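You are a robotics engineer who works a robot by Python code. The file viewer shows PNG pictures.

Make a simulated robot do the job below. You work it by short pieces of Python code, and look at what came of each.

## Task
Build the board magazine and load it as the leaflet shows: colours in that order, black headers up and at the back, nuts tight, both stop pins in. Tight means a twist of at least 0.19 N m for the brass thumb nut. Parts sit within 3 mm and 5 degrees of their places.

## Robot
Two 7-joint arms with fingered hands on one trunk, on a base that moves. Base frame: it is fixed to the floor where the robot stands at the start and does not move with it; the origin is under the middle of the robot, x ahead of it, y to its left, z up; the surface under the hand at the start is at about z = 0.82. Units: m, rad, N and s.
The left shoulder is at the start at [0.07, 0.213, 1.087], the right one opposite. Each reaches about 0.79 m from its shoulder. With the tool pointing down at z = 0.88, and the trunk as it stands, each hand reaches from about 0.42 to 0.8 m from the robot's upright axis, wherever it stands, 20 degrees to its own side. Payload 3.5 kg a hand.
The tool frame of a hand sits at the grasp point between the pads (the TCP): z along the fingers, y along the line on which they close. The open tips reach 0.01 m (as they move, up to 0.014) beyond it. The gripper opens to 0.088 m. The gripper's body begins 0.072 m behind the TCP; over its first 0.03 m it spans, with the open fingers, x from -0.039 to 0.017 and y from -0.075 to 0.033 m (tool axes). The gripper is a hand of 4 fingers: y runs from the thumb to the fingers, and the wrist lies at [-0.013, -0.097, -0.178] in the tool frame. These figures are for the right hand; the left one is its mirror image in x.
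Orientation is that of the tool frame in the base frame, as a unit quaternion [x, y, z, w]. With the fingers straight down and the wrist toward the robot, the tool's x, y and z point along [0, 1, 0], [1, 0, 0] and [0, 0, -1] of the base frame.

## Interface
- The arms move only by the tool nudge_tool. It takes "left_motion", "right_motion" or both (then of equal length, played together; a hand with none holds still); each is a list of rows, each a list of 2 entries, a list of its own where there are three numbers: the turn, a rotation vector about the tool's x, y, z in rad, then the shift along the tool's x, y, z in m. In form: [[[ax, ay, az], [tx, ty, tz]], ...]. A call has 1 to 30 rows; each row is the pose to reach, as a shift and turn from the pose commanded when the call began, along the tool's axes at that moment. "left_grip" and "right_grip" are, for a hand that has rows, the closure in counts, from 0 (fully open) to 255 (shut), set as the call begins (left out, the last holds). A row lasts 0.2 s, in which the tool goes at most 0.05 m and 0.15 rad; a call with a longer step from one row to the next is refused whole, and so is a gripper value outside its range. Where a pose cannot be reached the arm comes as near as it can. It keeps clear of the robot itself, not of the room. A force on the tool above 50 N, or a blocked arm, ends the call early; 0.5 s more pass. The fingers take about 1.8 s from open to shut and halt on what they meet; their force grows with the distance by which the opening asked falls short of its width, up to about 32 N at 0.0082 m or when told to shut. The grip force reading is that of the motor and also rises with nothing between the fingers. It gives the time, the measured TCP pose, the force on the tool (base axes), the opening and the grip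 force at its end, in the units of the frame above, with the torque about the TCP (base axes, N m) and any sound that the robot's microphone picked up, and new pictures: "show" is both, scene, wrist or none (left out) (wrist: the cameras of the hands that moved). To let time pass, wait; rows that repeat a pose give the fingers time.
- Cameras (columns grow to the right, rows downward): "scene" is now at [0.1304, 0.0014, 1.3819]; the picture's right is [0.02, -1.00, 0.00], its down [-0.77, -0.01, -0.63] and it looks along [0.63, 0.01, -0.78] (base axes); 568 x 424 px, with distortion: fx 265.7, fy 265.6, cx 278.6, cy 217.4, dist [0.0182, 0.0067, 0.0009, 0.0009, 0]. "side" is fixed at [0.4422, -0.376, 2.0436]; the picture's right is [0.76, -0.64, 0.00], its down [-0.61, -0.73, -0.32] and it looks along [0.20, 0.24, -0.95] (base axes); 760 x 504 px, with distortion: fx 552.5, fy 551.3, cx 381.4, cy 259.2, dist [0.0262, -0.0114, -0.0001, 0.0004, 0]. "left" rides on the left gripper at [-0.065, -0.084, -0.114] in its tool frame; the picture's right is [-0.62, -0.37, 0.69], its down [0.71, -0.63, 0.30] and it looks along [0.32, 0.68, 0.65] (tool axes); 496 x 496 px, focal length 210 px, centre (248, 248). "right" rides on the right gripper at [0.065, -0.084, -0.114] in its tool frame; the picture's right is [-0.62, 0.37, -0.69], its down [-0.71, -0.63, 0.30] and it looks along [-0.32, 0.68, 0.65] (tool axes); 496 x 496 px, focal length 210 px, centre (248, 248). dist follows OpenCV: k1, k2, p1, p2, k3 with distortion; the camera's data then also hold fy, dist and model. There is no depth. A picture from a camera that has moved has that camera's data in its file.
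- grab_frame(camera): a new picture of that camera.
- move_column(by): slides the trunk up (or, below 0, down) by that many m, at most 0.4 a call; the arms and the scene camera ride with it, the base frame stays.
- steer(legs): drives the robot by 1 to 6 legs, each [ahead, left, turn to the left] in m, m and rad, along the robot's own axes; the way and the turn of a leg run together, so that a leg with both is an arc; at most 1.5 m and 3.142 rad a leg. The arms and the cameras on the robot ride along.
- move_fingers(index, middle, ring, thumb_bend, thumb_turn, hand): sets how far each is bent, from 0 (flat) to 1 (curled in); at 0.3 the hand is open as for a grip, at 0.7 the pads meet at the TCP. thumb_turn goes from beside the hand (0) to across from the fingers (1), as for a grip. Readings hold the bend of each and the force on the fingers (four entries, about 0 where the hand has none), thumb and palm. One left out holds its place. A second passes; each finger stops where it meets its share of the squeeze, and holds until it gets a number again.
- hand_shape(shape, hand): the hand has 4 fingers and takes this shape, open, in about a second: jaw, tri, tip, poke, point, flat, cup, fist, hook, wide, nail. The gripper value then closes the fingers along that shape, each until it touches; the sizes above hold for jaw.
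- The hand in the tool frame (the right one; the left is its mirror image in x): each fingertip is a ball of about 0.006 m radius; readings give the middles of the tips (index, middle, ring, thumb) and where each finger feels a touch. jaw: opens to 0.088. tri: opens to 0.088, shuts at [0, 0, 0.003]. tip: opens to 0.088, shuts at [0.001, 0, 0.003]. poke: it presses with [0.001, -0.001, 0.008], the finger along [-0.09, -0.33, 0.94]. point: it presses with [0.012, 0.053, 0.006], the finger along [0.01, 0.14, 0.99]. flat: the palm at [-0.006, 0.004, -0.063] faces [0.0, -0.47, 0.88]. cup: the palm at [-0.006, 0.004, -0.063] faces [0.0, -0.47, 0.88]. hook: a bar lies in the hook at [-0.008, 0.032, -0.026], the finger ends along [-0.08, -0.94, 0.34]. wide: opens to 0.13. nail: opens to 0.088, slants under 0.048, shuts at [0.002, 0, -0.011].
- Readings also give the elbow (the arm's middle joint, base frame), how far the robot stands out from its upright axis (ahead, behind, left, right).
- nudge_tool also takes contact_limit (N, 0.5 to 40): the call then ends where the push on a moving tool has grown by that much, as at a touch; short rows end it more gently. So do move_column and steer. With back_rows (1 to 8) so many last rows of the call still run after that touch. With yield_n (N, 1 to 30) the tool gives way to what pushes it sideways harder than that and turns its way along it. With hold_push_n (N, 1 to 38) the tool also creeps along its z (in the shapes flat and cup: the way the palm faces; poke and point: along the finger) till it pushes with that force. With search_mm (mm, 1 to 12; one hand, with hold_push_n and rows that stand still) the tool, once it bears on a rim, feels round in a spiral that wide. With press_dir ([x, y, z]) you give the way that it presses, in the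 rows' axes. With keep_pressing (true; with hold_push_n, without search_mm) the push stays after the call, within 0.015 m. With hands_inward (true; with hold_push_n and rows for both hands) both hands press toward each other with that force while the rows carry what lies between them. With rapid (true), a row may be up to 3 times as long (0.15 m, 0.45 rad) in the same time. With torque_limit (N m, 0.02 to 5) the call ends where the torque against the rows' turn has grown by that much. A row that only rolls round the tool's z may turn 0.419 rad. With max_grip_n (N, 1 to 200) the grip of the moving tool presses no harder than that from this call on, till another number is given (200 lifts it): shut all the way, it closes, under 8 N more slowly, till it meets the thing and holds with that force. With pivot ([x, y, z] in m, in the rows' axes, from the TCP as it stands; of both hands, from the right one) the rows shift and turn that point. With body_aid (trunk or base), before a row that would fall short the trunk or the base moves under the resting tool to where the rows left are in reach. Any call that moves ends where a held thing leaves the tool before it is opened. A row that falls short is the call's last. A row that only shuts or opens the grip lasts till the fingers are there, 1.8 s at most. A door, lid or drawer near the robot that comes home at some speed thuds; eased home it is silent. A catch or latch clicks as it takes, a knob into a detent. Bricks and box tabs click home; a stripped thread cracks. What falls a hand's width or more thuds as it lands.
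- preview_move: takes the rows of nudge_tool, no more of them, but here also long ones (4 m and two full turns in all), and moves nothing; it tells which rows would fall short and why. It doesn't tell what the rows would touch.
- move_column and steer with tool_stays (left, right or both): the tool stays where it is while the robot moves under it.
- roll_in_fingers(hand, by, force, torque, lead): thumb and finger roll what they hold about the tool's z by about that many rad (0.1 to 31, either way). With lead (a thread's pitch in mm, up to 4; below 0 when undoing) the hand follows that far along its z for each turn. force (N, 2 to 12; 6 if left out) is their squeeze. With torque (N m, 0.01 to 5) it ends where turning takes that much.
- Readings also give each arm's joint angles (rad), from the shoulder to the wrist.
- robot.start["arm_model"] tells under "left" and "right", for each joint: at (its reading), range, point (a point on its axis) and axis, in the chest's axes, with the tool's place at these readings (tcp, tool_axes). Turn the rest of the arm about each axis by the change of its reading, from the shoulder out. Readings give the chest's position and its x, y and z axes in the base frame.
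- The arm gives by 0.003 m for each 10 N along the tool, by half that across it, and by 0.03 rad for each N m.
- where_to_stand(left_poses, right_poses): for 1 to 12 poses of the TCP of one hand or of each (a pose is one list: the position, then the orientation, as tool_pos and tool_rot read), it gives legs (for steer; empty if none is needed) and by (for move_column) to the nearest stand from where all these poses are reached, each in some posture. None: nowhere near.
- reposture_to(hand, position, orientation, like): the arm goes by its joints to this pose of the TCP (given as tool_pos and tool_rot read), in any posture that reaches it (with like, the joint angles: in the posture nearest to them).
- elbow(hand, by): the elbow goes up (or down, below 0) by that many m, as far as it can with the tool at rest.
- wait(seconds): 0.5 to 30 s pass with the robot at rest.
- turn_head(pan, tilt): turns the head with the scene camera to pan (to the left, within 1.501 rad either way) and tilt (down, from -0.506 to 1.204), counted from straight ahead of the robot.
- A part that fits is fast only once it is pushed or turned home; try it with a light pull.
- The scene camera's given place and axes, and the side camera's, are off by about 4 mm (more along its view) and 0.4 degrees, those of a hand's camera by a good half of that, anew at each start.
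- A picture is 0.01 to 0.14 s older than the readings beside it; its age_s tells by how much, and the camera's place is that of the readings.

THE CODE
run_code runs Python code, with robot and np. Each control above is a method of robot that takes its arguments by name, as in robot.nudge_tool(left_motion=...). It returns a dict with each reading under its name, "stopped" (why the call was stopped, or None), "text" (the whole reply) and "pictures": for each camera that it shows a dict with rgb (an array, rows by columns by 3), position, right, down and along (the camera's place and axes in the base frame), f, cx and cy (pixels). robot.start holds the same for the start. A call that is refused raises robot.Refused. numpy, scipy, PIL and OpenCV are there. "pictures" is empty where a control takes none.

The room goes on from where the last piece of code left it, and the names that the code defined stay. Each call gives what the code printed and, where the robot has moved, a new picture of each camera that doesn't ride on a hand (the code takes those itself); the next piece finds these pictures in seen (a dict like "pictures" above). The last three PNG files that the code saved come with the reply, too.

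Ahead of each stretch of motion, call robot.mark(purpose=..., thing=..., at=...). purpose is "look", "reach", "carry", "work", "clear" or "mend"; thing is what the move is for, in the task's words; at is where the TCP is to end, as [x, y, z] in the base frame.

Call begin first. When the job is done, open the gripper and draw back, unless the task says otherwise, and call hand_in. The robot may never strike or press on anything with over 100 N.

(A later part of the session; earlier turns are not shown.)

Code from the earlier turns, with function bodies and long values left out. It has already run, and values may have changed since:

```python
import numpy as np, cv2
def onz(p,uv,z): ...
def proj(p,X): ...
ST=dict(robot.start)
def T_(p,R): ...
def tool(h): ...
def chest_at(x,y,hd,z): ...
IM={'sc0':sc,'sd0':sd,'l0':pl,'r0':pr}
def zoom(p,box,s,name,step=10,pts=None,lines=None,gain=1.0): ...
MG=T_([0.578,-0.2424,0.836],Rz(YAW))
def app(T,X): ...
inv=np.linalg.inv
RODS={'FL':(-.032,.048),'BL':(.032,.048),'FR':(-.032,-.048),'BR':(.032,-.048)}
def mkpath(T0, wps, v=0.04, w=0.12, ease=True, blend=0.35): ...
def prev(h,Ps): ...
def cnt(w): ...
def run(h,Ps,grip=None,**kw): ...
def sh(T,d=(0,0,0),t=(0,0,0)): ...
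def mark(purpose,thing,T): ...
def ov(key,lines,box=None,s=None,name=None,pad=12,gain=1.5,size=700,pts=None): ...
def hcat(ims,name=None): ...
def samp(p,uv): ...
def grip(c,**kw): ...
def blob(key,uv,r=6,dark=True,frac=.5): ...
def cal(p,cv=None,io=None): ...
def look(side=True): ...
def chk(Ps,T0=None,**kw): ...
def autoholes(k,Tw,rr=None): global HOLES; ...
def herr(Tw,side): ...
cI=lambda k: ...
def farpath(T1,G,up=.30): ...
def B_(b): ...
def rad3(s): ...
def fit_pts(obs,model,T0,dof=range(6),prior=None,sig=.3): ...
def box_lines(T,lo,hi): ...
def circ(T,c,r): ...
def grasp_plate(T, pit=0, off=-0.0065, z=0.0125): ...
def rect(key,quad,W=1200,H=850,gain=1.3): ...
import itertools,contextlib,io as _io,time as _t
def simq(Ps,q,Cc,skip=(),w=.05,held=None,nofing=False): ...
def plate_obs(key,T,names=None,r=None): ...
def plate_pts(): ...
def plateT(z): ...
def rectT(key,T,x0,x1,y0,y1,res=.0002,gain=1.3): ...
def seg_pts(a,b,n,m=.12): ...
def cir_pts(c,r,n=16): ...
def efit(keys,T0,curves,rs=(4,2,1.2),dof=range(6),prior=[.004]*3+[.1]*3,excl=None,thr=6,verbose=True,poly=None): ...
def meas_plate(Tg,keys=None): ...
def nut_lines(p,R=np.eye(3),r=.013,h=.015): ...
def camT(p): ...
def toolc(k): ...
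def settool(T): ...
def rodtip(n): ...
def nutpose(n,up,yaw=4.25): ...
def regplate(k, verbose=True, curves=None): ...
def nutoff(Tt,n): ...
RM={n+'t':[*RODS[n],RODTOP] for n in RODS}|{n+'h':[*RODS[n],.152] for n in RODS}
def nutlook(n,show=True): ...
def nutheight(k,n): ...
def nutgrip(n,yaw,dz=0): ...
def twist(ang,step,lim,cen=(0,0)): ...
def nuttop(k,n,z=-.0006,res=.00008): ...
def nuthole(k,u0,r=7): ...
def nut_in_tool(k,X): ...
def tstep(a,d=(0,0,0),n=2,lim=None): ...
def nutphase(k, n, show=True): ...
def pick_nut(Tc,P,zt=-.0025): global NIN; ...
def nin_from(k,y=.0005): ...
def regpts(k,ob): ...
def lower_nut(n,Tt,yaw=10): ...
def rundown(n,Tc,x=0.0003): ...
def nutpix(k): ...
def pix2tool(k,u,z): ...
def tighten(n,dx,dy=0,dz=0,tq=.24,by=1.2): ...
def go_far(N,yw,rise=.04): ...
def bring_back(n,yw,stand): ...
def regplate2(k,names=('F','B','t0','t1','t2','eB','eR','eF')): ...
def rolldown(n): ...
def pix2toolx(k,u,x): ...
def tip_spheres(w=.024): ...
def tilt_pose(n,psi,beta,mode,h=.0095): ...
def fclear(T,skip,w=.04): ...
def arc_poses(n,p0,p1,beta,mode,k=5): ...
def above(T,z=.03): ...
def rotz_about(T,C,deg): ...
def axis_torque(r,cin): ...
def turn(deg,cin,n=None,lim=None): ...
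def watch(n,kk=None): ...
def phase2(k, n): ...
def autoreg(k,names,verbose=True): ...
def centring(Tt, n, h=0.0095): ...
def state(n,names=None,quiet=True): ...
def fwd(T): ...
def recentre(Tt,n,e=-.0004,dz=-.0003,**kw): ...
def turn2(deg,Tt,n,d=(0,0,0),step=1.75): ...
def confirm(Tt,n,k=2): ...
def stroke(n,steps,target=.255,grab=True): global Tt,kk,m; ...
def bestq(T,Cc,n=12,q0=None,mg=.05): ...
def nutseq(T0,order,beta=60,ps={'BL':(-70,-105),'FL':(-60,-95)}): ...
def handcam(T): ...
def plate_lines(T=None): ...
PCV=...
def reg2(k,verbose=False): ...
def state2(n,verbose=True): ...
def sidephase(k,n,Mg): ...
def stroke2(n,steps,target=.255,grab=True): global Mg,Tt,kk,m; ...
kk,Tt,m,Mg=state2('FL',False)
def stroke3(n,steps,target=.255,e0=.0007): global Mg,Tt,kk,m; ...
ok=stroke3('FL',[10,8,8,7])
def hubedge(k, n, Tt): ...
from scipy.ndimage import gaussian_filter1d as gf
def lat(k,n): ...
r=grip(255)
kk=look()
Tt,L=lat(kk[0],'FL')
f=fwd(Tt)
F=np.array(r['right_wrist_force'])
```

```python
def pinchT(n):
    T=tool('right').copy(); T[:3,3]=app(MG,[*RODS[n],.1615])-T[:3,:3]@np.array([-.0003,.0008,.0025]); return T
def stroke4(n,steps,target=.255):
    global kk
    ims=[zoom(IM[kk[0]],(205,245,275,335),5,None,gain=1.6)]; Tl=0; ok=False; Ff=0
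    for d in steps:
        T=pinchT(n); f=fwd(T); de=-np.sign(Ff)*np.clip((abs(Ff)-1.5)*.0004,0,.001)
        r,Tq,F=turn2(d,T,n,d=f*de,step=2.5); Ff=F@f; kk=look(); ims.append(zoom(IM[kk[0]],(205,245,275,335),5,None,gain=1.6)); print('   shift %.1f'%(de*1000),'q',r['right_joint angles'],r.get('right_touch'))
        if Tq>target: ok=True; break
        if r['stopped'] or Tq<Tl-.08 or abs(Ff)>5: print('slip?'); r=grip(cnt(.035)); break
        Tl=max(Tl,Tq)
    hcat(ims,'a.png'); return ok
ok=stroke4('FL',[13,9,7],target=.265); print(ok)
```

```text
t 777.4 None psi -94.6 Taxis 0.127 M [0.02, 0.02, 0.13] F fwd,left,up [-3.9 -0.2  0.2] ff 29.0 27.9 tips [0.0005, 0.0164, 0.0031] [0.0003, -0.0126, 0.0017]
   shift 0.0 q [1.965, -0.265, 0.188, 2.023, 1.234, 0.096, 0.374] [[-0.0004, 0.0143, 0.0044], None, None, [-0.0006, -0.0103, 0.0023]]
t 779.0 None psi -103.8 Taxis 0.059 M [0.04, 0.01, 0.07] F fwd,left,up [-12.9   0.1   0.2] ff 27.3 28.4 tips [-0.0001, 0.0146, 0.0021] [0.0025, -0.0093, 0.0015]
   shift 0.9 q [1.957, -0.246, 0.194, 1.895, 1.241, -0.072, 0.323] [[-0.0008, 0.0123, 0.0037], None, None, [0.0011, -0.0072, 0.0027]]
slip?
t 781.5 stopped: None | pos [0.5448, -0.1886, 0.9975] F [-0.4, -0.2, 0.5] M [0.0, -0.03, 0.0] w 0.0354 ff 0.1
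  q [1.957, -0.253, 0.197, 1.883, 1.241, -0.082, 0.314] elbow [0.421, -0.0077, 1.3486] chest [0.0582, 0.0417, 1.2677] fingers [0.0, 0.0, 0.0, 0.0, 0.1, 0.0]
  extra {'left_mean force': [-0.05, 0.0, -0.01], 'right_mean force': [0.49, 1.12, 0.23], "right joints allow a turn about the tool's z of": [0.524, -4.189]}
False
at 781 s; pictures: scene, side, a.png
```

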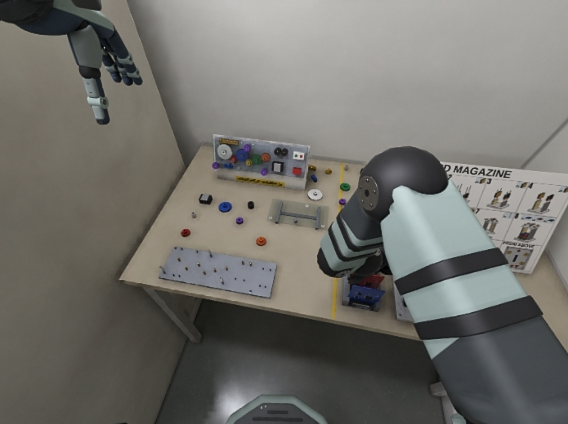

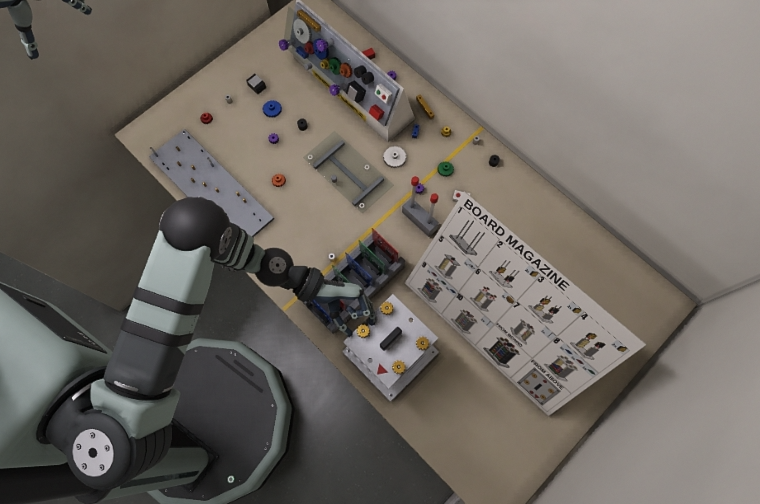

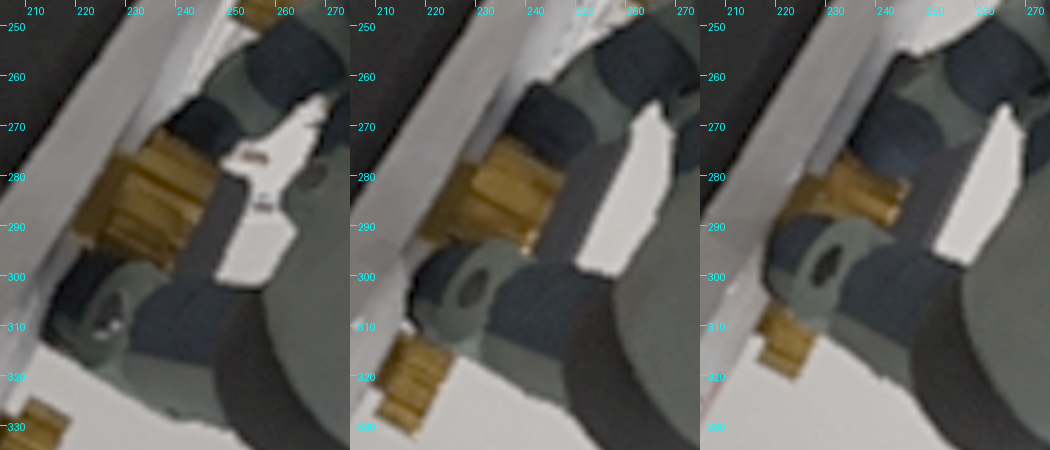

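```python
Tcmd=pinchT('FL'); Tcmd=sh(Tcmd,fwd(Tcmd)*.0009); settool(Tcmd)
for n,p0,p1 in(('FL',-66,-105),('BL',-72,-108)):
  for b in(66,72,78):
    A=tilt_pose(n,p0,b,'rev'); Ps=mkpath(Tcmd,[A],v=.02,w=.1)+[tilt_pose(n,p,b,'rev') for p in np.linspace(p0,p1,10)[1:]]
    print(n,b,fclear(A,('nut'+n,),.035),fclear(Ps[-1],('nut'+n,),.025)); prev('right',Ps); chk(Ps[-10:],T0=A,skip=('nut'+n,'rod'+n),nofing=True)
```

```text
FL 66 (0.011, 'plate') (0.011, 'nutBL')
every row is in reach
30 rows; ik err 0.0002; margin 0.01; q [ 1.87 -0.26  0.18  1.79  1.34 -0.13  0.23] elbow [ 0.426 -0.002  1.324] 
   [(0.032, 'plate', 'hand', 0), (0.038, 'nutBL', 'hand', 29), (0.045, 'brd1', 'cam', 29), (0.05, 'rodBL', 'hand', 29), (0.052, 'stackL', 'hand', 0), (0.084, 'brd2', 'hand', 10)]
FL 72 (0.008, 'plate') (0.01, 'nutBL')
right hand would fall short: row 9 (row 9: joint 2, 5 at its end (1 is at the shoulder); short by 0.002 m and 0.07 rad; another posture of the arm reaches the last pose; with body_aid the robot looks for a place from which the rows are in reach)
30 rows; ik err 0.0128; margin 0.00; q [ 1.79 -0.3   0.15  1.7   1.42 -0.16  0.16] elbow [0.425 0.006 1.301] 
   [(0.029, 'plate', 'hand', 0), (0.032, 'brd1', 'cam', 29), (0.038, 'nutBL', 'hand', 29), (0.05, 'rodBL', 'hand', 29), (0.05, 'stackL', 'hand', 0), (0.077, 'brd2', 'hand', 11)]
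FL 78 (0.005, 'plate') (0.007, 'plate')
right hand would fall short: row 7, 8, 9, 10, 11, 12 (row 7: joint 2, 5 at its end (1 is at the shoulder); short by 0.001 m and 0.07 rad; another posture of the arm reaches the last pose; with body_aid the robot looks for a place from which the rows are in reach)
30 rows; ik err 0.0286; margin 0.00; q [ 1.71 -0.35  0.09  1.62  1.46 -0.21  0.08] elbow [0.42  0.018 1.277] 
   [(0.02, 'brd1', 'cam', 29), (0.027, 'plate', 'hand', 0), (0.038, 'nutBL', 'hand', 29), (0.048, 'stackL', 'hand', 0), (0.05, 'brd2', 'cam', 29), (0.051, 'rodBL', 'hand', 28)]
BL 66 (0.011, 'nutFL') (0.013, 'plate')
every row is in reach
30 rows; ik err 0.0002; margin 0.09; q [ 1.78 -0.27  0.04  1.42  1.28 -0.24 -0.03] elbow [ 0.431 -0.003  1.299] 
   [(0.03, 'nutFL', 'hand', 0), (0.035, 'plate', 'hand', 0), (0.041, 'rodFL', 'hand', 0), (0.043, 'brd1', 'cam', 11), (0.043, 'brd2', 'cam', 23), (0.046, 'stackL', 'hand', 0)]
BL 72 (0.009, 'plate') (0.01, 'plate')
every row is in reach
30 rows; ik err 0.0002; margin 0.03; q [ 1.69 -0.31 -0.02  1.32  1.34 -0.29 -0.12] elbow [0.427 0.007 1.273] 
   [(0.029, 'brd1', 'cam', 11), (0.029, 'brd2', 'cam', 23), (0.029, 'nutFL', 'hand', 0), (0.033, 'plate', 'hand', 0), (0.035, 'brd3', 'cam', 29), (0.041, 'rodFL', 'hand', 0)]
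BL 78 (0.007, 'plate') (0.007, 'plate')
every row is in reach
30 rows; ik err 0.0002; margin 0.01; q [ 1.59 -0.34 -0.07  1.2   1.43 -0.31 -0.23] elbow [0.424 0.011 1.244] 
   [(0.014, 'brd1', 'cam', 13), (0.014, 'brd2', 'cam', 25), (0.024, 'brd3', 'cam', 29), (0.029, 'nutFL', 'hand', 0), (0.03, 'plate', 'hand', 0), (0.041, 'stackL', 'hand', 0)]
at 781 s; pictures: scene, side
```

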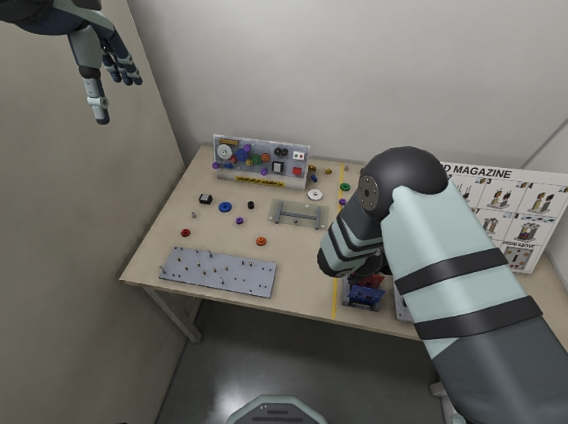

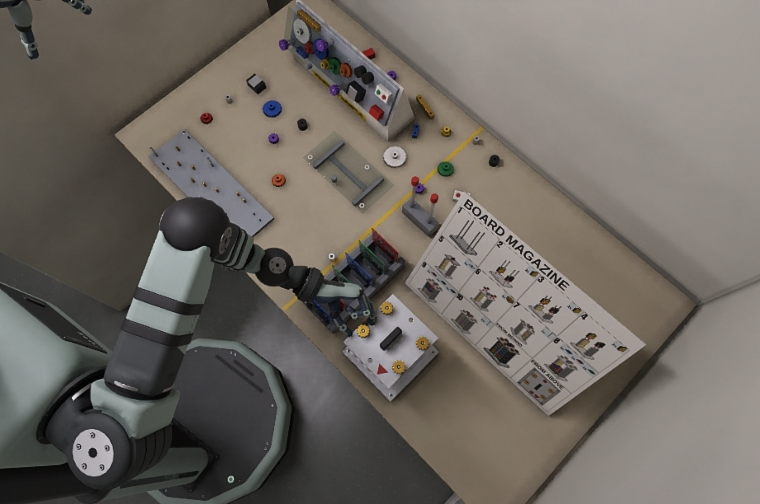

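```python
for st in [(0.055,0.038,13.8),(0.10,0.15,-10),(0.16,0.15,-10)]:
    Cc=chest_at(st[0],st[1],np.radians(st[2]),1.267); print('stand',st)
    for n,ps in(('FL',(-45,-60,-80)),('BL',(-55,-70,-90))):
        for psi in ps:
            o=bestq(tilt_pose(n,psi,60,'nat'),Cc,10)
            print('  ',n,psi,[(round(a,2),q.round(2).tolist()) for a,q in o[:2]])
for b in(45,50,55):
    print(b,[(p,fclear(tilt_pose('FL',p,b,'nat'),('nutFL',),.034)[0]) for p in range(30,-50,-10)])
```

```text
stand (0.055, 0.038, 13.8)
   FL -45 [(0.05, [1.83, -0.17, 0.29, 1.7, 1.42, -0.4, 2.84]), (0.05, [1.83, -0.17, 0.29, 1.7, 1.42, -0.4, 2.84])]
   FL -60 [(0.05, [1.76, -0.23, 0.16, 1.44, 1.42, -0.71, 2.72]), (0.05, [1.8, -0.35, -0.02, 1.51, 1.16, -0.84, 2.84])]
   FL -80 []
   BL -55 [(0.05, [1.64, -0.29, -0.04, 1.11, 1.42, -0.76, 2.46]), (0.05, [1.64, -0.29, -0.04, 1.11, 1.42, -0.76, 2.46])]
   BL -70 [(0.16, [1.49, -0.23, -0.93, 0.71, -1.3, -1.59, -1.65]), (0.15, [1.49, -0.25, -0.96, 0.73, -1.28, -1.56, -1.69])]
   BL -90 [(0.15, [1.46, -0.2, -0.71, 0.63, 0.1, -1.86, -2.75]), (0.15, [1.49, -0.17, -0.67, 0.63, -0.1, -1.86, -2.55])]
stand (0.1, 0.15, -10)
   FL -45 [(0.05, [1.82, -0.35, 0.3, 1.61, 1.4, -0.19, 2.67]), (0.05, [1.82, -0.35, 0.3, 1.61, 1.4, -0.19, 2.67])]
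   FL -60 []
   FL -80 []
   BL -55 []
   BL -70 [(0.07, [1.4, -0.34, -0.92, 0.35, -1.18, -1.74, -1.85])]
   BL -90 []
stand (0.16, 0.15, -10)
   FL -45 [(0.05, [1.87, -0.35, 0.36, 1.9, 1.4, -0.17, 2.92]), (0.05, [1.87, -0.35, 0.36, 1.9, 1.39, -0.17, 2.92])]
   FL -60 []
   FL -80 []
   BL -55 []
   BL -70 []
   BL -90 [(0.05, [1.52, -0.35, -0.66, 0.65, -0.98, -1.81, -1.8])]
45 [(30, 0.008), (20, 0.008), (10, 0.01), (0, 0.011), (-10, 0.011), (-20, 0.011), (-30, 0.011), (-40, 0.011)]
50 [(30, 0.006), (20, 0.006), (10, 0.006), (0, 0.007), (-10, 0.007), (-20, 0.007), (-30, 0.007), (-40, 0.007)]
55 [(30, 0.002), (20, 0.002), (10, 0.003), (0, 0.003), (-10, 0.003), (-20, 0.004), (-30, 0.004), (-40, 0.004)]
at 781 s; pictures: none, as the robot has not moved
```

```python
A=tilt_pose('FL',-72,66,'rev'); An=sh(A,fwd(A)*.0016+[0,0,-.0003]); settool(Tcmd)
mark('mend','brass thumb nut (front left)',An)
Ps=[sh(tilt_pose('FL',p,b,'rev'),fwd(tilt_pose('FL',p,b,'rev'))*e) for p,b,e in zip(np.linspace(-104,-72,9)[1:-1],np.linspace(60,66,9)[1:-1],np.linspace(.0009,.0016,9)[1:-1])]+[An,An]
r=run('right',Ps)
kk,Tt,m,Mg=state2('FL'); lat(kk[0],'FL')
a=ov(kk[0],plate_lines(Mg),box=(145,215,285,415),s=5,name='a.png')
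b=ov(kk[1],plate_lines(MG)[-8:-6]+[app(Tt,np.array(ST['right_fingertips'])[[0,3]])],box=(335,305,385,355),s=12,name='b.png')
```

```text
t 783.5 stopped: None | pos [0.5409, -0.1977, 0.996] F [0.3, 0.3, -0.1] M [0.0, -0.02, 0.0] w 0.0355 ff 0.0
  q [1.817, -0.408, 0.052, 2.217, 1.349, 0.454, 0.571] elbow [0.4069, 0.0291, 1.3073] chest [0.0579, 0.0417, 1.2677] fingers [0.0, 0.1, 0.1, 0.0, 0.1, 0.0]
  extra {"right joints allow a turn about the tool's z of": [0.0, -2.618]}
  err mm [-1.4088  0.6046 -2.3672] deg [-0.7515  0.1898 -0.3627]
r147 {'ft': (14, 0.07, 0.17), 'fb': (14, 0.01, 0.07), 'lt': (6, -0.06, 0.06), 'lb': (14, 0.13, 0.15), 'vFR': (4, 0.01, 0.04), 'vFL': (5, -0.07, 0.11), 'vBL': (4, -0.05, 0.08), 'rt': (4, -0.71, 0.71)}
sd [0.17 0.25 0.06 1.45 1.5  1.13]
tips: forward,left,up mm [ 1.75 -0.13 -0.59]
   reg fwd 1.75 left -0.13 up -0.59  L 1.95  hub 9.95 -6.15
r147 box (145, 215, 285, 415) s 5
sd147 box (335, 305, 385, 355) s 12
at 784 s; pictures: scene, side, a.png, b.png
```

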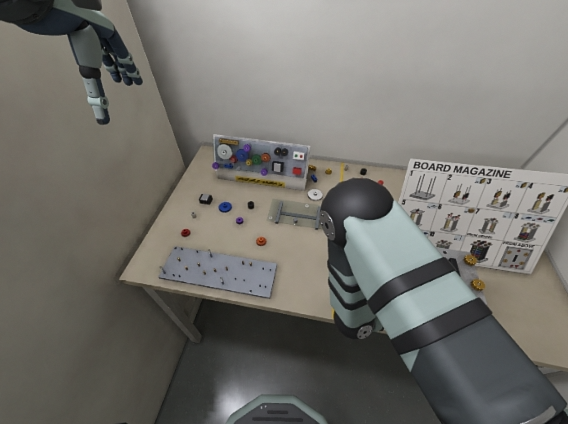

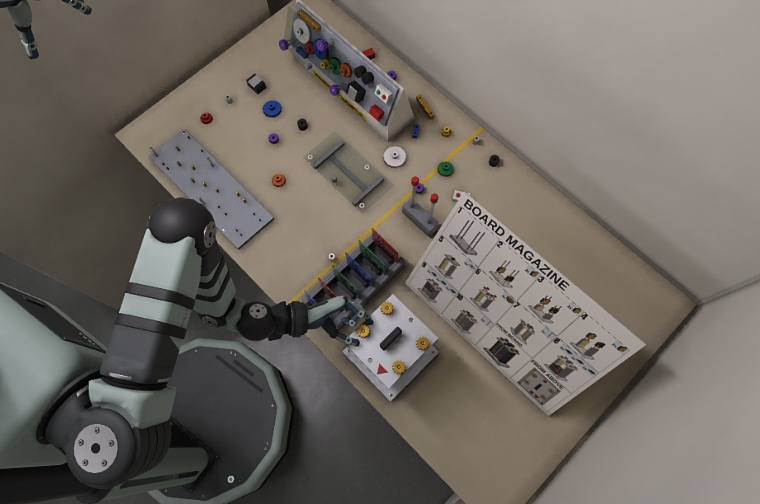

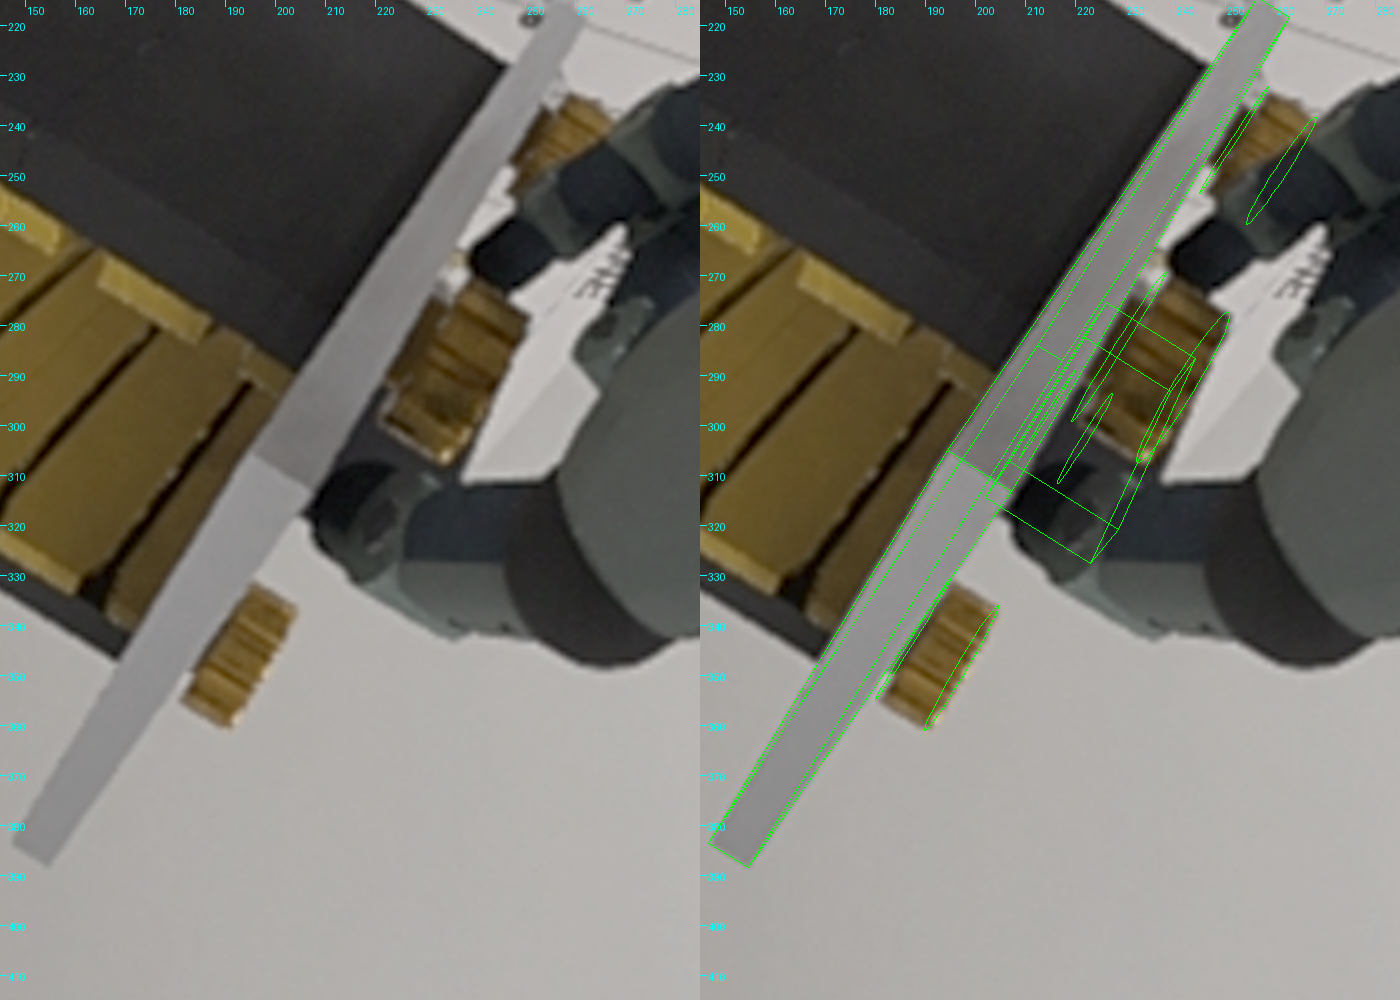

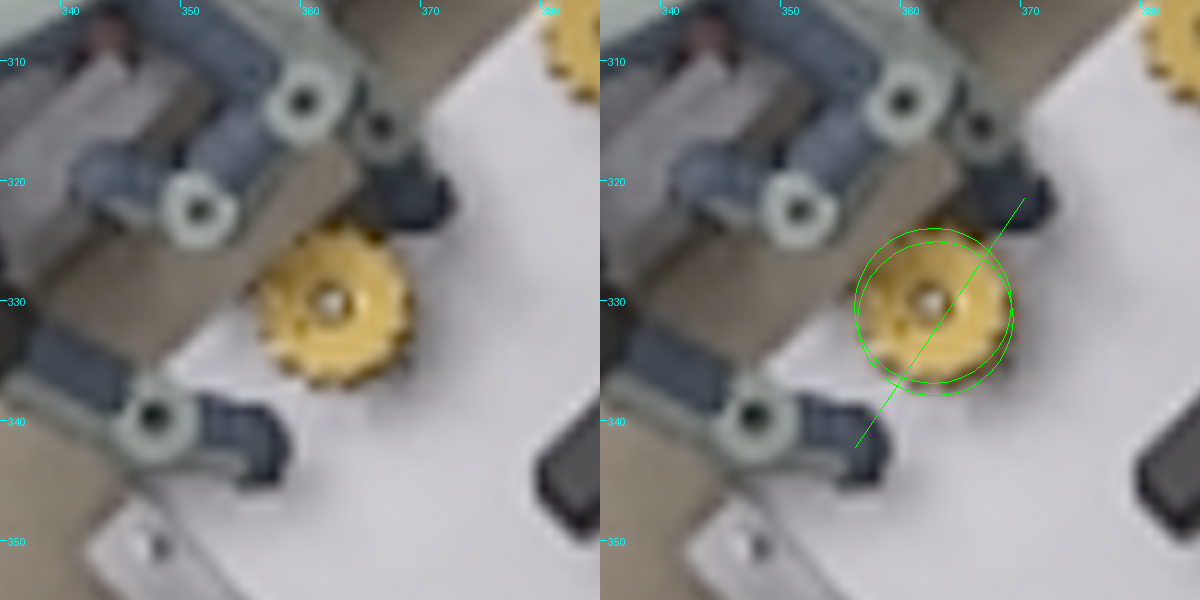

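```python
mark('work','brass thumb nut (front left)',tilt_pose('FL',-105,66,'rev'))
settool(Tt); Tn=sh(Tt,(0,0,.0007))
r=run('right',[Tn]*7,grip=255)
kk=look(); T_t,L=lat(kk[0],'FL'); f=fwd(T_t); F=np.array(r['right_wrist_force']); print('F fwd %.1f'%(F@f),r['right_fingertips'][0],r['right_fingertips'][3],r.get('right_touch'))
a=zoom(IM[kk[0]],(205,245,275,335),8,'a.png',gain=1.6)
```

```text
t 785.7 stopped: None | pos [0.5409, -0.1974, 0.9965] F [0.4, -1.1, 0.3] M [-0.05, 0.02, 0.02] w 0.0157 ff 32.4
  q [1.82, -0.408, 0.056, 2.218, 1.347, 0.45, 0.567] elbow [0.4064, 0.0295, 1.3059] chest [0.0579, 0.0416, 1.2677] fingers [29.8, 0.1, 0.0, 0.0, 29.9, 0.0]
  extra {'left_mean force': [-0.12, 0.23, 0.11], 'right_mean force': [0.51, -0.2, 0.33], 'right_touch': [[0.0007, 0.0128, 0.0027], None, None, [0.0019, -0.0112, 0.0016]], "right joints allow a turn about the tool's z of": [0.0, -2.618]}
  err mm [-1.0515  0.8452 -2.0542] deg [-0.0151  0.0905  0.3657]
   reg fwd 1.21 left -0.10 up 0.08  L 1.36  hub 10.50 -6.25
F fwd 1.2 [0.0004, 0.0142, 0.0027] [0.0016, -0.0148, 0.0018] [[0.0007, 0.0128, 0.0027], None, None, [0.0019, -0.0112, 0.0016]]
at 786 s; pictures: scene, side, a.png
```

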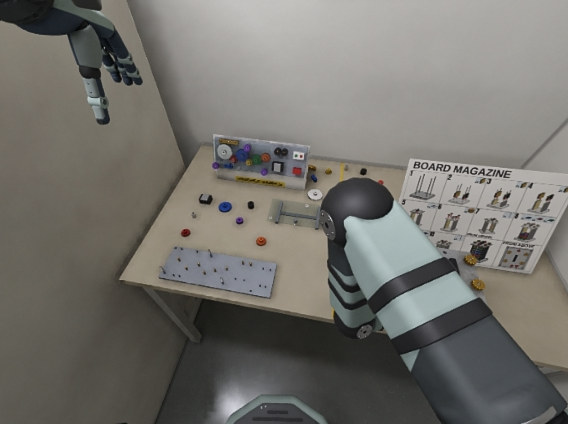

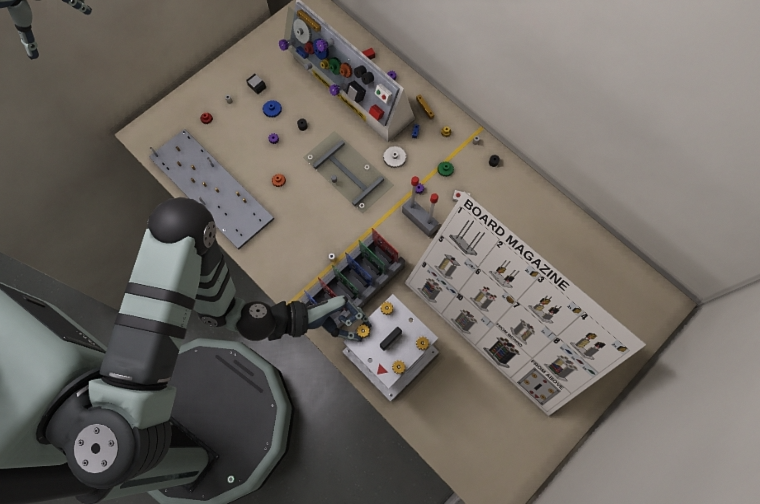

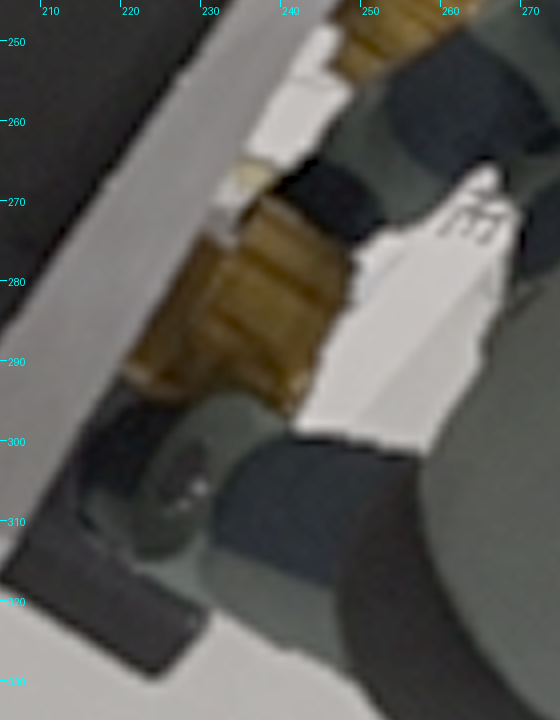

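```python
def stroke5(n,steps,target=.255,Ff=1.):
    global kk
    ims=[zoom(IM[kk[0]],(205,245,275,335),4,None,gain=1.6)]; Tl=0; ok=False
    for d in steps:
        T=pinchT(n); f=fwd(T); de=np.clip((2.-Ff)*.0003,-.0008,.001)
        r,Tq,F=turn2(d,T,n,d=f*de,step=2.5); Ff=F@f; kk=look(); ims.append(zoom(IM[kk[0]],(205,245,275,335),4,None,gain=1.6)); print('   shift %.1f'%(de*1000),'q',r['right_joint angles'],r.get('right_touch')); lat(kk[0],n)
        if Tq>target: ok=True; break
        if r['stopped'] or Tq<Tl-.08 or Ff<-3.5 or Ff>7: print('slip?'); r=grip(cnt(.035)); break
        Tl=max(Tl,Tq)
    hcat(ims,'a.png'); return ok
ok=stroke5('FL',[9,7,7,7],target=.265); print(ok)
```

```text
t 787.0 None psi -81.3 Taxis 0.227 M [0.01, 0.02, 0.23] F fwd,left,up [-1.6  1.4 -0.7] ff 31.2 29.7 tips [0.0002, 0.0134, 0.0023] [0.0001, -0.0153, 0.0015]
   shift 0.3 q [1.868, -0.375, 0.106, 2.126, 1.302, 0.281, 0.459] [[0.0004, 0.0114, 0.003], None, None, [-0.0001, -0.0115, 0.0012]]
   reg fwd 1.83 left 0.92 up 0.40  L 0.40  hub 11.00 -6.35
t 788.1 None psi -88.0 Taxis 0.287 M [0.01, -0.02, 0.29] F fwd,left,up [-2.6  0.4  0. ] ff 31.3 30.4 tips [0.0002, 0.0134, 0.0023] [-0.0003, -0.0161, 0.0018]
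   shift 1.0 q [1.887, -0.351, 0.127, 2.044, 1.281, 0.157, 0.387] [[0.0001, 0.0119, 0.0028], None, None, [-0.0011, -0.0131, 0.0006]]
   reg fwd 1.92 left 1.40 up 0.31  L -0.25  hub 6.55 -6.35
True
at 788 s; pictures: scene, side, a.png
```

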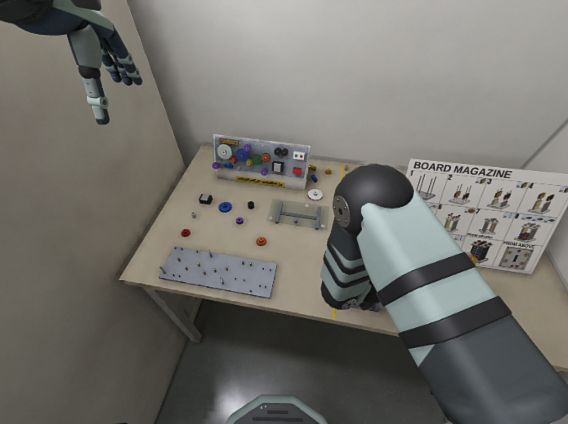

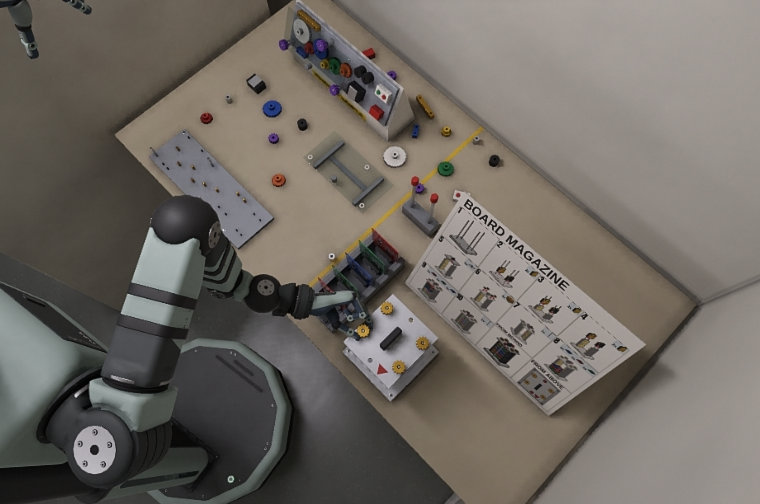

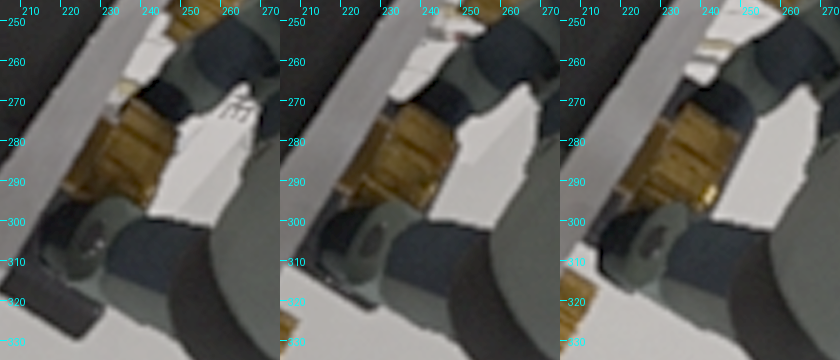

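```python
mark('clear','brass thumb nut (front left)',above(tool('right'),.022))
r=grip(cnt(.035)); T0=pinchT('FL'); T0=sh(T0,fwd(T0)*.002); print((tool('right')[:3,3]-T0[:3,3])*1000); settool(T0)
A=tilt_pose('BL',-74,66,'rev'); An=sh(A,fwd(A)*.0016)
Ps=mkpath(T0,[above(T0,.024),above(An,.024),An],v=.022,w=.1); Ps.append(An)
print([fclear(T,('nutFL','nutBL'),.035)[0] for T in Ps],[fclear(T,('plate','handle'),.035)[0] for T in Ps]); prev('right',Ps)
```

```text
t 789.6 stopped: None | pos [0.5425, -0.1986, 0.998] F [0.6, 0.2, -0.4] M [-0.02, -0.01, -0.01] w 0.0372 ff 0.1
  q [1.887, -0.349, 0.127, 2.039, 1.281, 0.15, 0.382] elbow [0.4133, 0.0145, 1.3283] chest [0.0578, 0.0405, 1.2668] fingers [0.1, 0.0, 0.1, 0.0, 0.0, 0.0]
  extra {'left_mean force': [0.17, -0.2, -0.09], 'right_mean force': [0.59, 0.92, -0.55], "right joints allow a turn about the tool's z of": [0.349, -2.967]}
[ 0.8493 -0.2123 -0.4404]
[0.022, 0.034, 0.033, 0.031, 0.021, 0.012, 0.012] [0.003, 0.009, 0.011, 0.01, 0.003, 0.002, 0.002]
every row is in reach
at 790 s; pictures: scene, side
```

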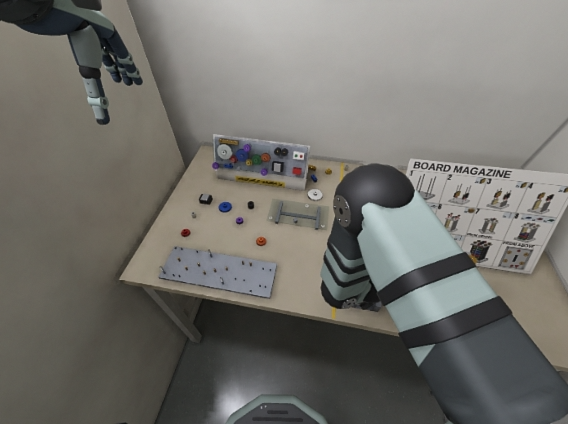

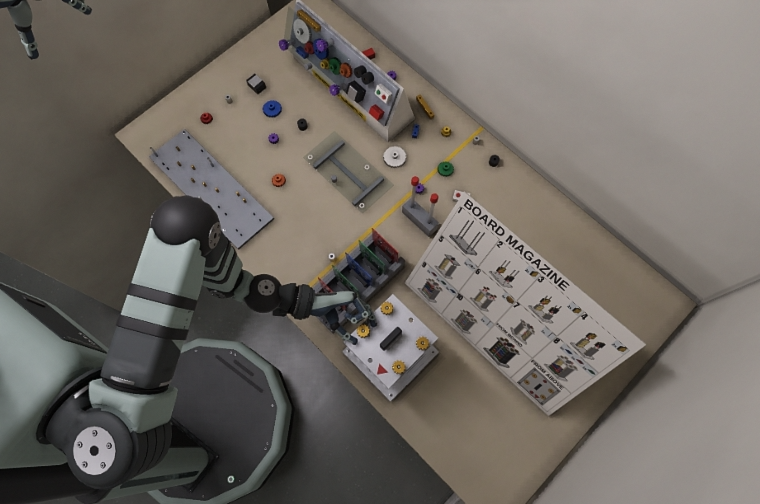

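```python
settool(T0); An=sh(A,fwd(A)*.0016+[0,0,.0003])
Ps=mkpath(T0,[above(T0,.027),above(An,.027),An],v=.014,w=.1); Ps.append(An)
print([fclear(T,('plate','handle'),.035)[0] for T in Ps])
mark('reach','brass thumb nut (rear left)',An)
r=run('right',Ps)
kk,Tt,m,Mg=state2('BL'); lat(kk[0],'BL')
a=ov(kk[0],plate_lines(Mg),box=(95,215,295,495),s=3.5,name='a.png')
b=ov(kk[1],plate_lines(MG)[-8:]+[app(Tt,np.array(ST['right_fingertips'])[[0,3]])],box=(360,282,410,332),s=12,name='b.png')
```

```text
[0.003, 0.009, 0.014, 0.014, 0.015, 0.015, 0.01, 0.002, 0.002, 0.002]
t 791.8 stopped: None | pos [0.6072, -0.1934, 1.0005] F [0.0, -0.4, 0.0] M [0.0, -0.03, -0.04] w 0.0366 ff 0.1
  q [1.89, -0.236, 0.08, 1.967, 1.248, 0.478, 0.194] elbow [0.4309, -0.0147, 1.3331] chest [0.0579, 0.0406, 1.2668] fingers [0.1, 0.0, 0.0, 0.0, 0.0, 0.0]
  extra {"right joints allow a turn about the tool's z of": [0.524, -2.967]}
  err mm [1.0513 0.145  1.5328] deg [ 0.2758 -0.1532 -0.1686]
r151 {'lt': (9, -0.07, 0.35), 'lb': (14, 0.01, 0.11), 'vBL': (4, -0.01, 0.09), 'rt': (4, -0.02, 0.19)}
sd [1.53 1.08 0.07 1.79 1.92 4.97]
tips: forward,left,up mm [2.59 1.98 1.59]
   reg fwd 2.59 left 1.98 up 1.59  L -0.48  hub 6.95 -7.15
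r151 box (95, 215, 295, 495) s 3.5
sd151 box (360, 282, 410, 332) s 12
at 792 s; pictures: scene, side, a.png, b.png
```

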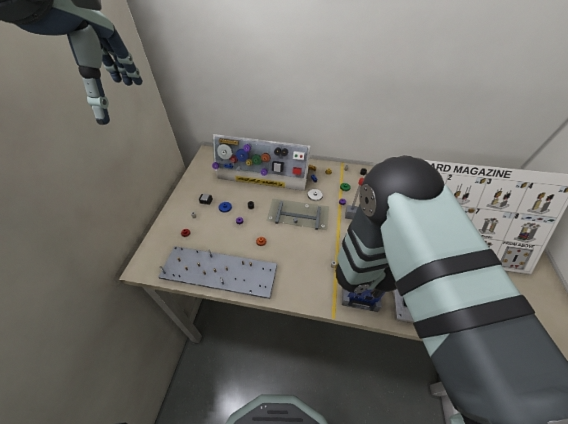

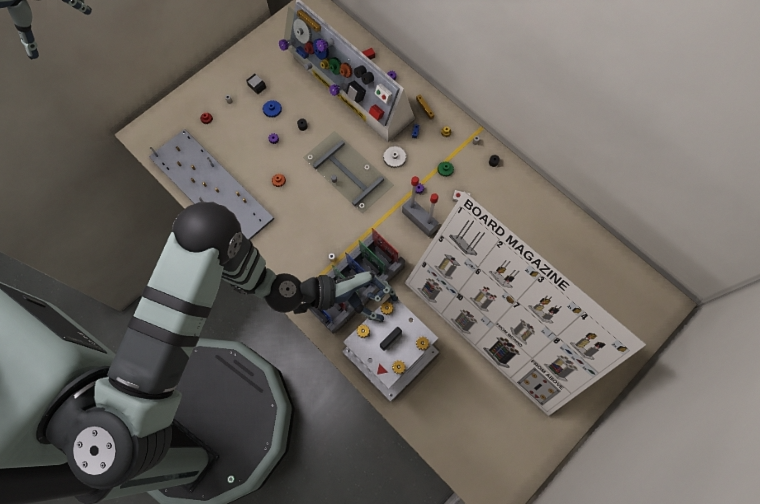

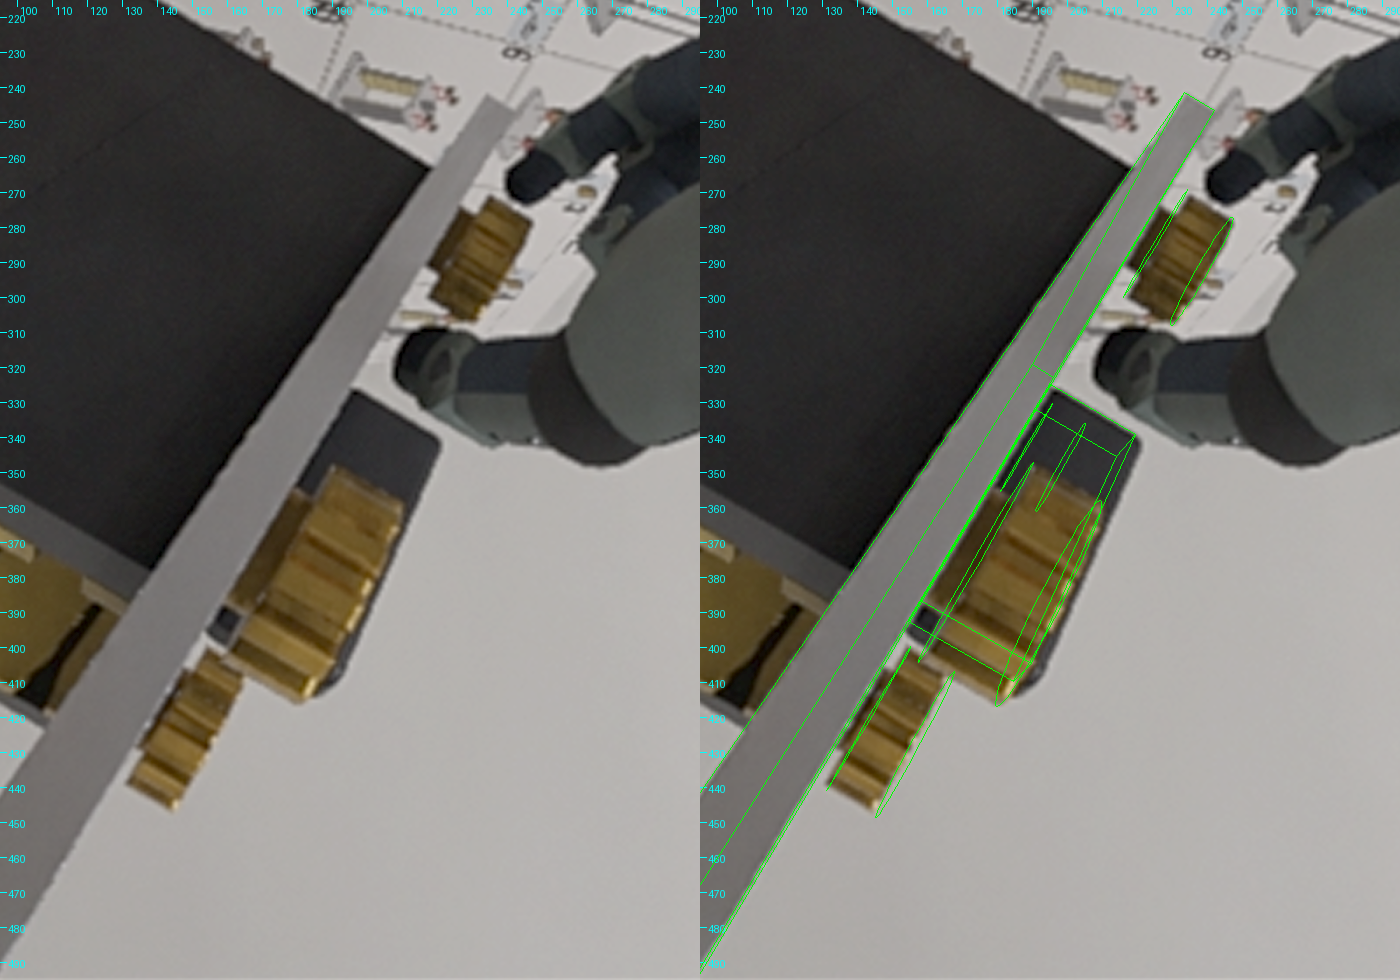

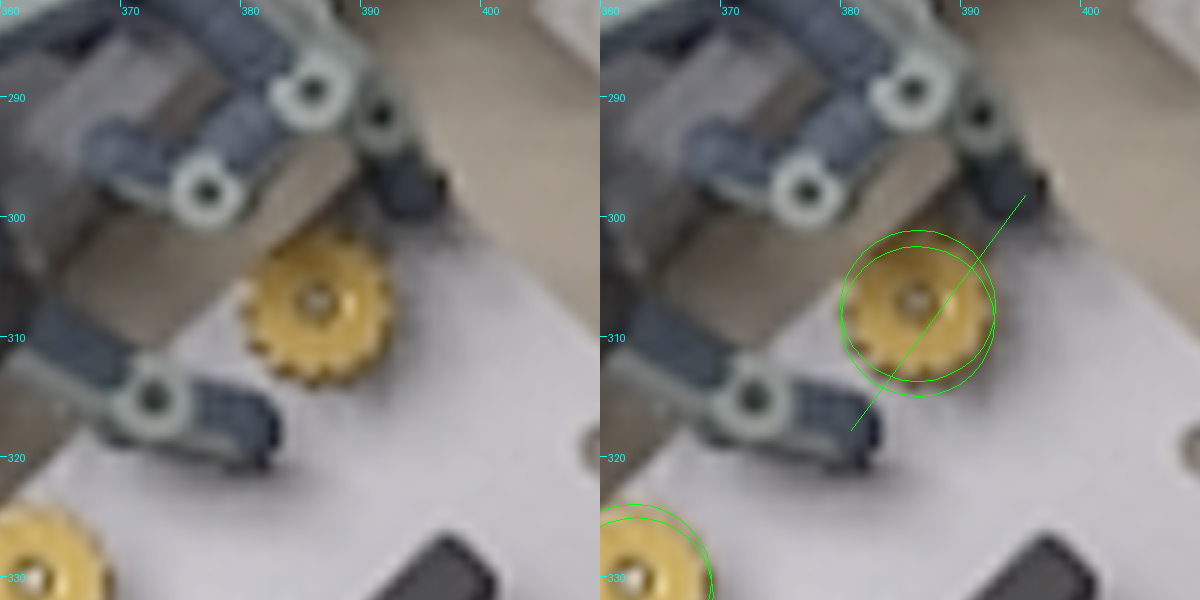

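```python
def reg3(k,nuts,verbose=True,R=.0123):
    off=np.array([0,.03,.15]); Pl=MG@T_(off,np.eye(3)); cv={n:(X-off,D) for n,(X,D) in PCV.items() if n!='rt'}
    C=app(inv(MG),cal(IM[k])['position'])
    for n,sides in nuts.items():
        P=np.array([*RODS[n],0]); d=P-C; d[2]=0; D_=np.linalg.norm(d); d/=D_; l=np.array([-d[1],d[0],0]); a=np.arcsin(R/D_)
        for s in sides:
            X=P+R*(s*l*np.cos(a)-d*np.sin(a)); X_,Dd=seg_pts(X+[0,0,.157],X+[0,0,.166],6); cv[n+'%+d'%s]=(X_-off,Dd)
    Pg=efit([k],Pl,cv,prior=[.003]*3+[.005]*3,rs=(3,2,1.2),verbose=verbose); return Pl@inv(Pg)@toolc(k),Pg@inv(Pl)@MG
T147,_=reg3('r147',{'FL':(1,-1),'FR':(1,-1),'BL':(1,)}); centring(T147,'FL')
T151,Mg=reg3('r151',{'FL':(1,-1),'FR':(1,-1),'BL':(1,-1)}); centring(T151,'BL')
T147,_=reg2('r147')
rings={'thumbIP':((347.9,339.5),(372.8,315.2)),'midDIP':((351.5,322.5),(377.2,297.9)),'midPIP':((360.3,313.4),(386.0,289.4))}
for n,(a,b) in rings.items():
    a=blob('sd147',a,2.0); b=blob('sd151',b,2.0); h={'thumbIP':.015,'midDIP':.028,'midPIP':.03}[n]
    Xa=onz(cal(IM['sd147']),a,T147[2,3]+h); xt=app(inv(T147),Xa); Xp=app(T151,xt); Xb=onz(cal(IM['sd151']),b,Xp[2]); f=fwd(T151); print(n,'seen minus predicted fwd,left',np.round([(Xb-Xp)@f*1000,(Xb-Xp)@[-f[1],f[0],0]*1000],2))
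for k,n in(('sd147','FL'),('sd151','BL')):
    c=cal(IM[k]); X=app(MG,RM[n+'n']); u=nuthole(k,proj(c,X)[0],3.2); print(n,((onz(c,u,X[2])-X)*1000).round(2))
```

```text
r147 {'ft': (14, 0.04, 0.13), 'fb': (14, -0.04, 0.06), 'lt': (6, -0.07, 0.07), 'lb': (14, 0.14, 0.16), 'vFR': (4, 0.17, 0.17), 'vFL': (5, -0.06, 0.11), 'vBL': (4, 0.01, 0.04), 'FR+1': (6, 0.07, 0.08), 'FR-1': (6, -0.21, 0.21), 'BL+1': (1, -0.04, 0.04)}
sd [0.17 0.24 0.09 1.46 1.5  1.  ]
tips: forward,left,up mm [ 1.8  -0.08 -0.6 ]
r151 {'fb': (2, 0.44, 0.44), 'lt': (9, -0.03, 0.1), 'lb': (14, 0.03, 0.16), 'vFL': (3, 0.05, 0.05), 'vBL': (4, -0.42, 0.42), 'FL+1': (4, 0.6, 0.6), 'FL-1': (6, -0.03, 0.07), 'FR+1': (6, 0.59, 0.77), 'FR-1': (6, 0.06, 0.07)}
sd [0.04 0.29 0.29 9.   1.87 0.79]
tips: forward,left,up mm [2.72 1.94 1.85]
thumbIP seen minus predicted fwd,left [-0.2  -0.25]
midDIP seen minus predicted fwd,left [-0.24  0.54]
midPIP seen minus predicted fwd,left [-0.09  0.29]
FL [-0.05  1.47  0.  ]
BL [0.54 1.6  0.  ]
at 792 s; pictures: none, as the robot has not moved
```

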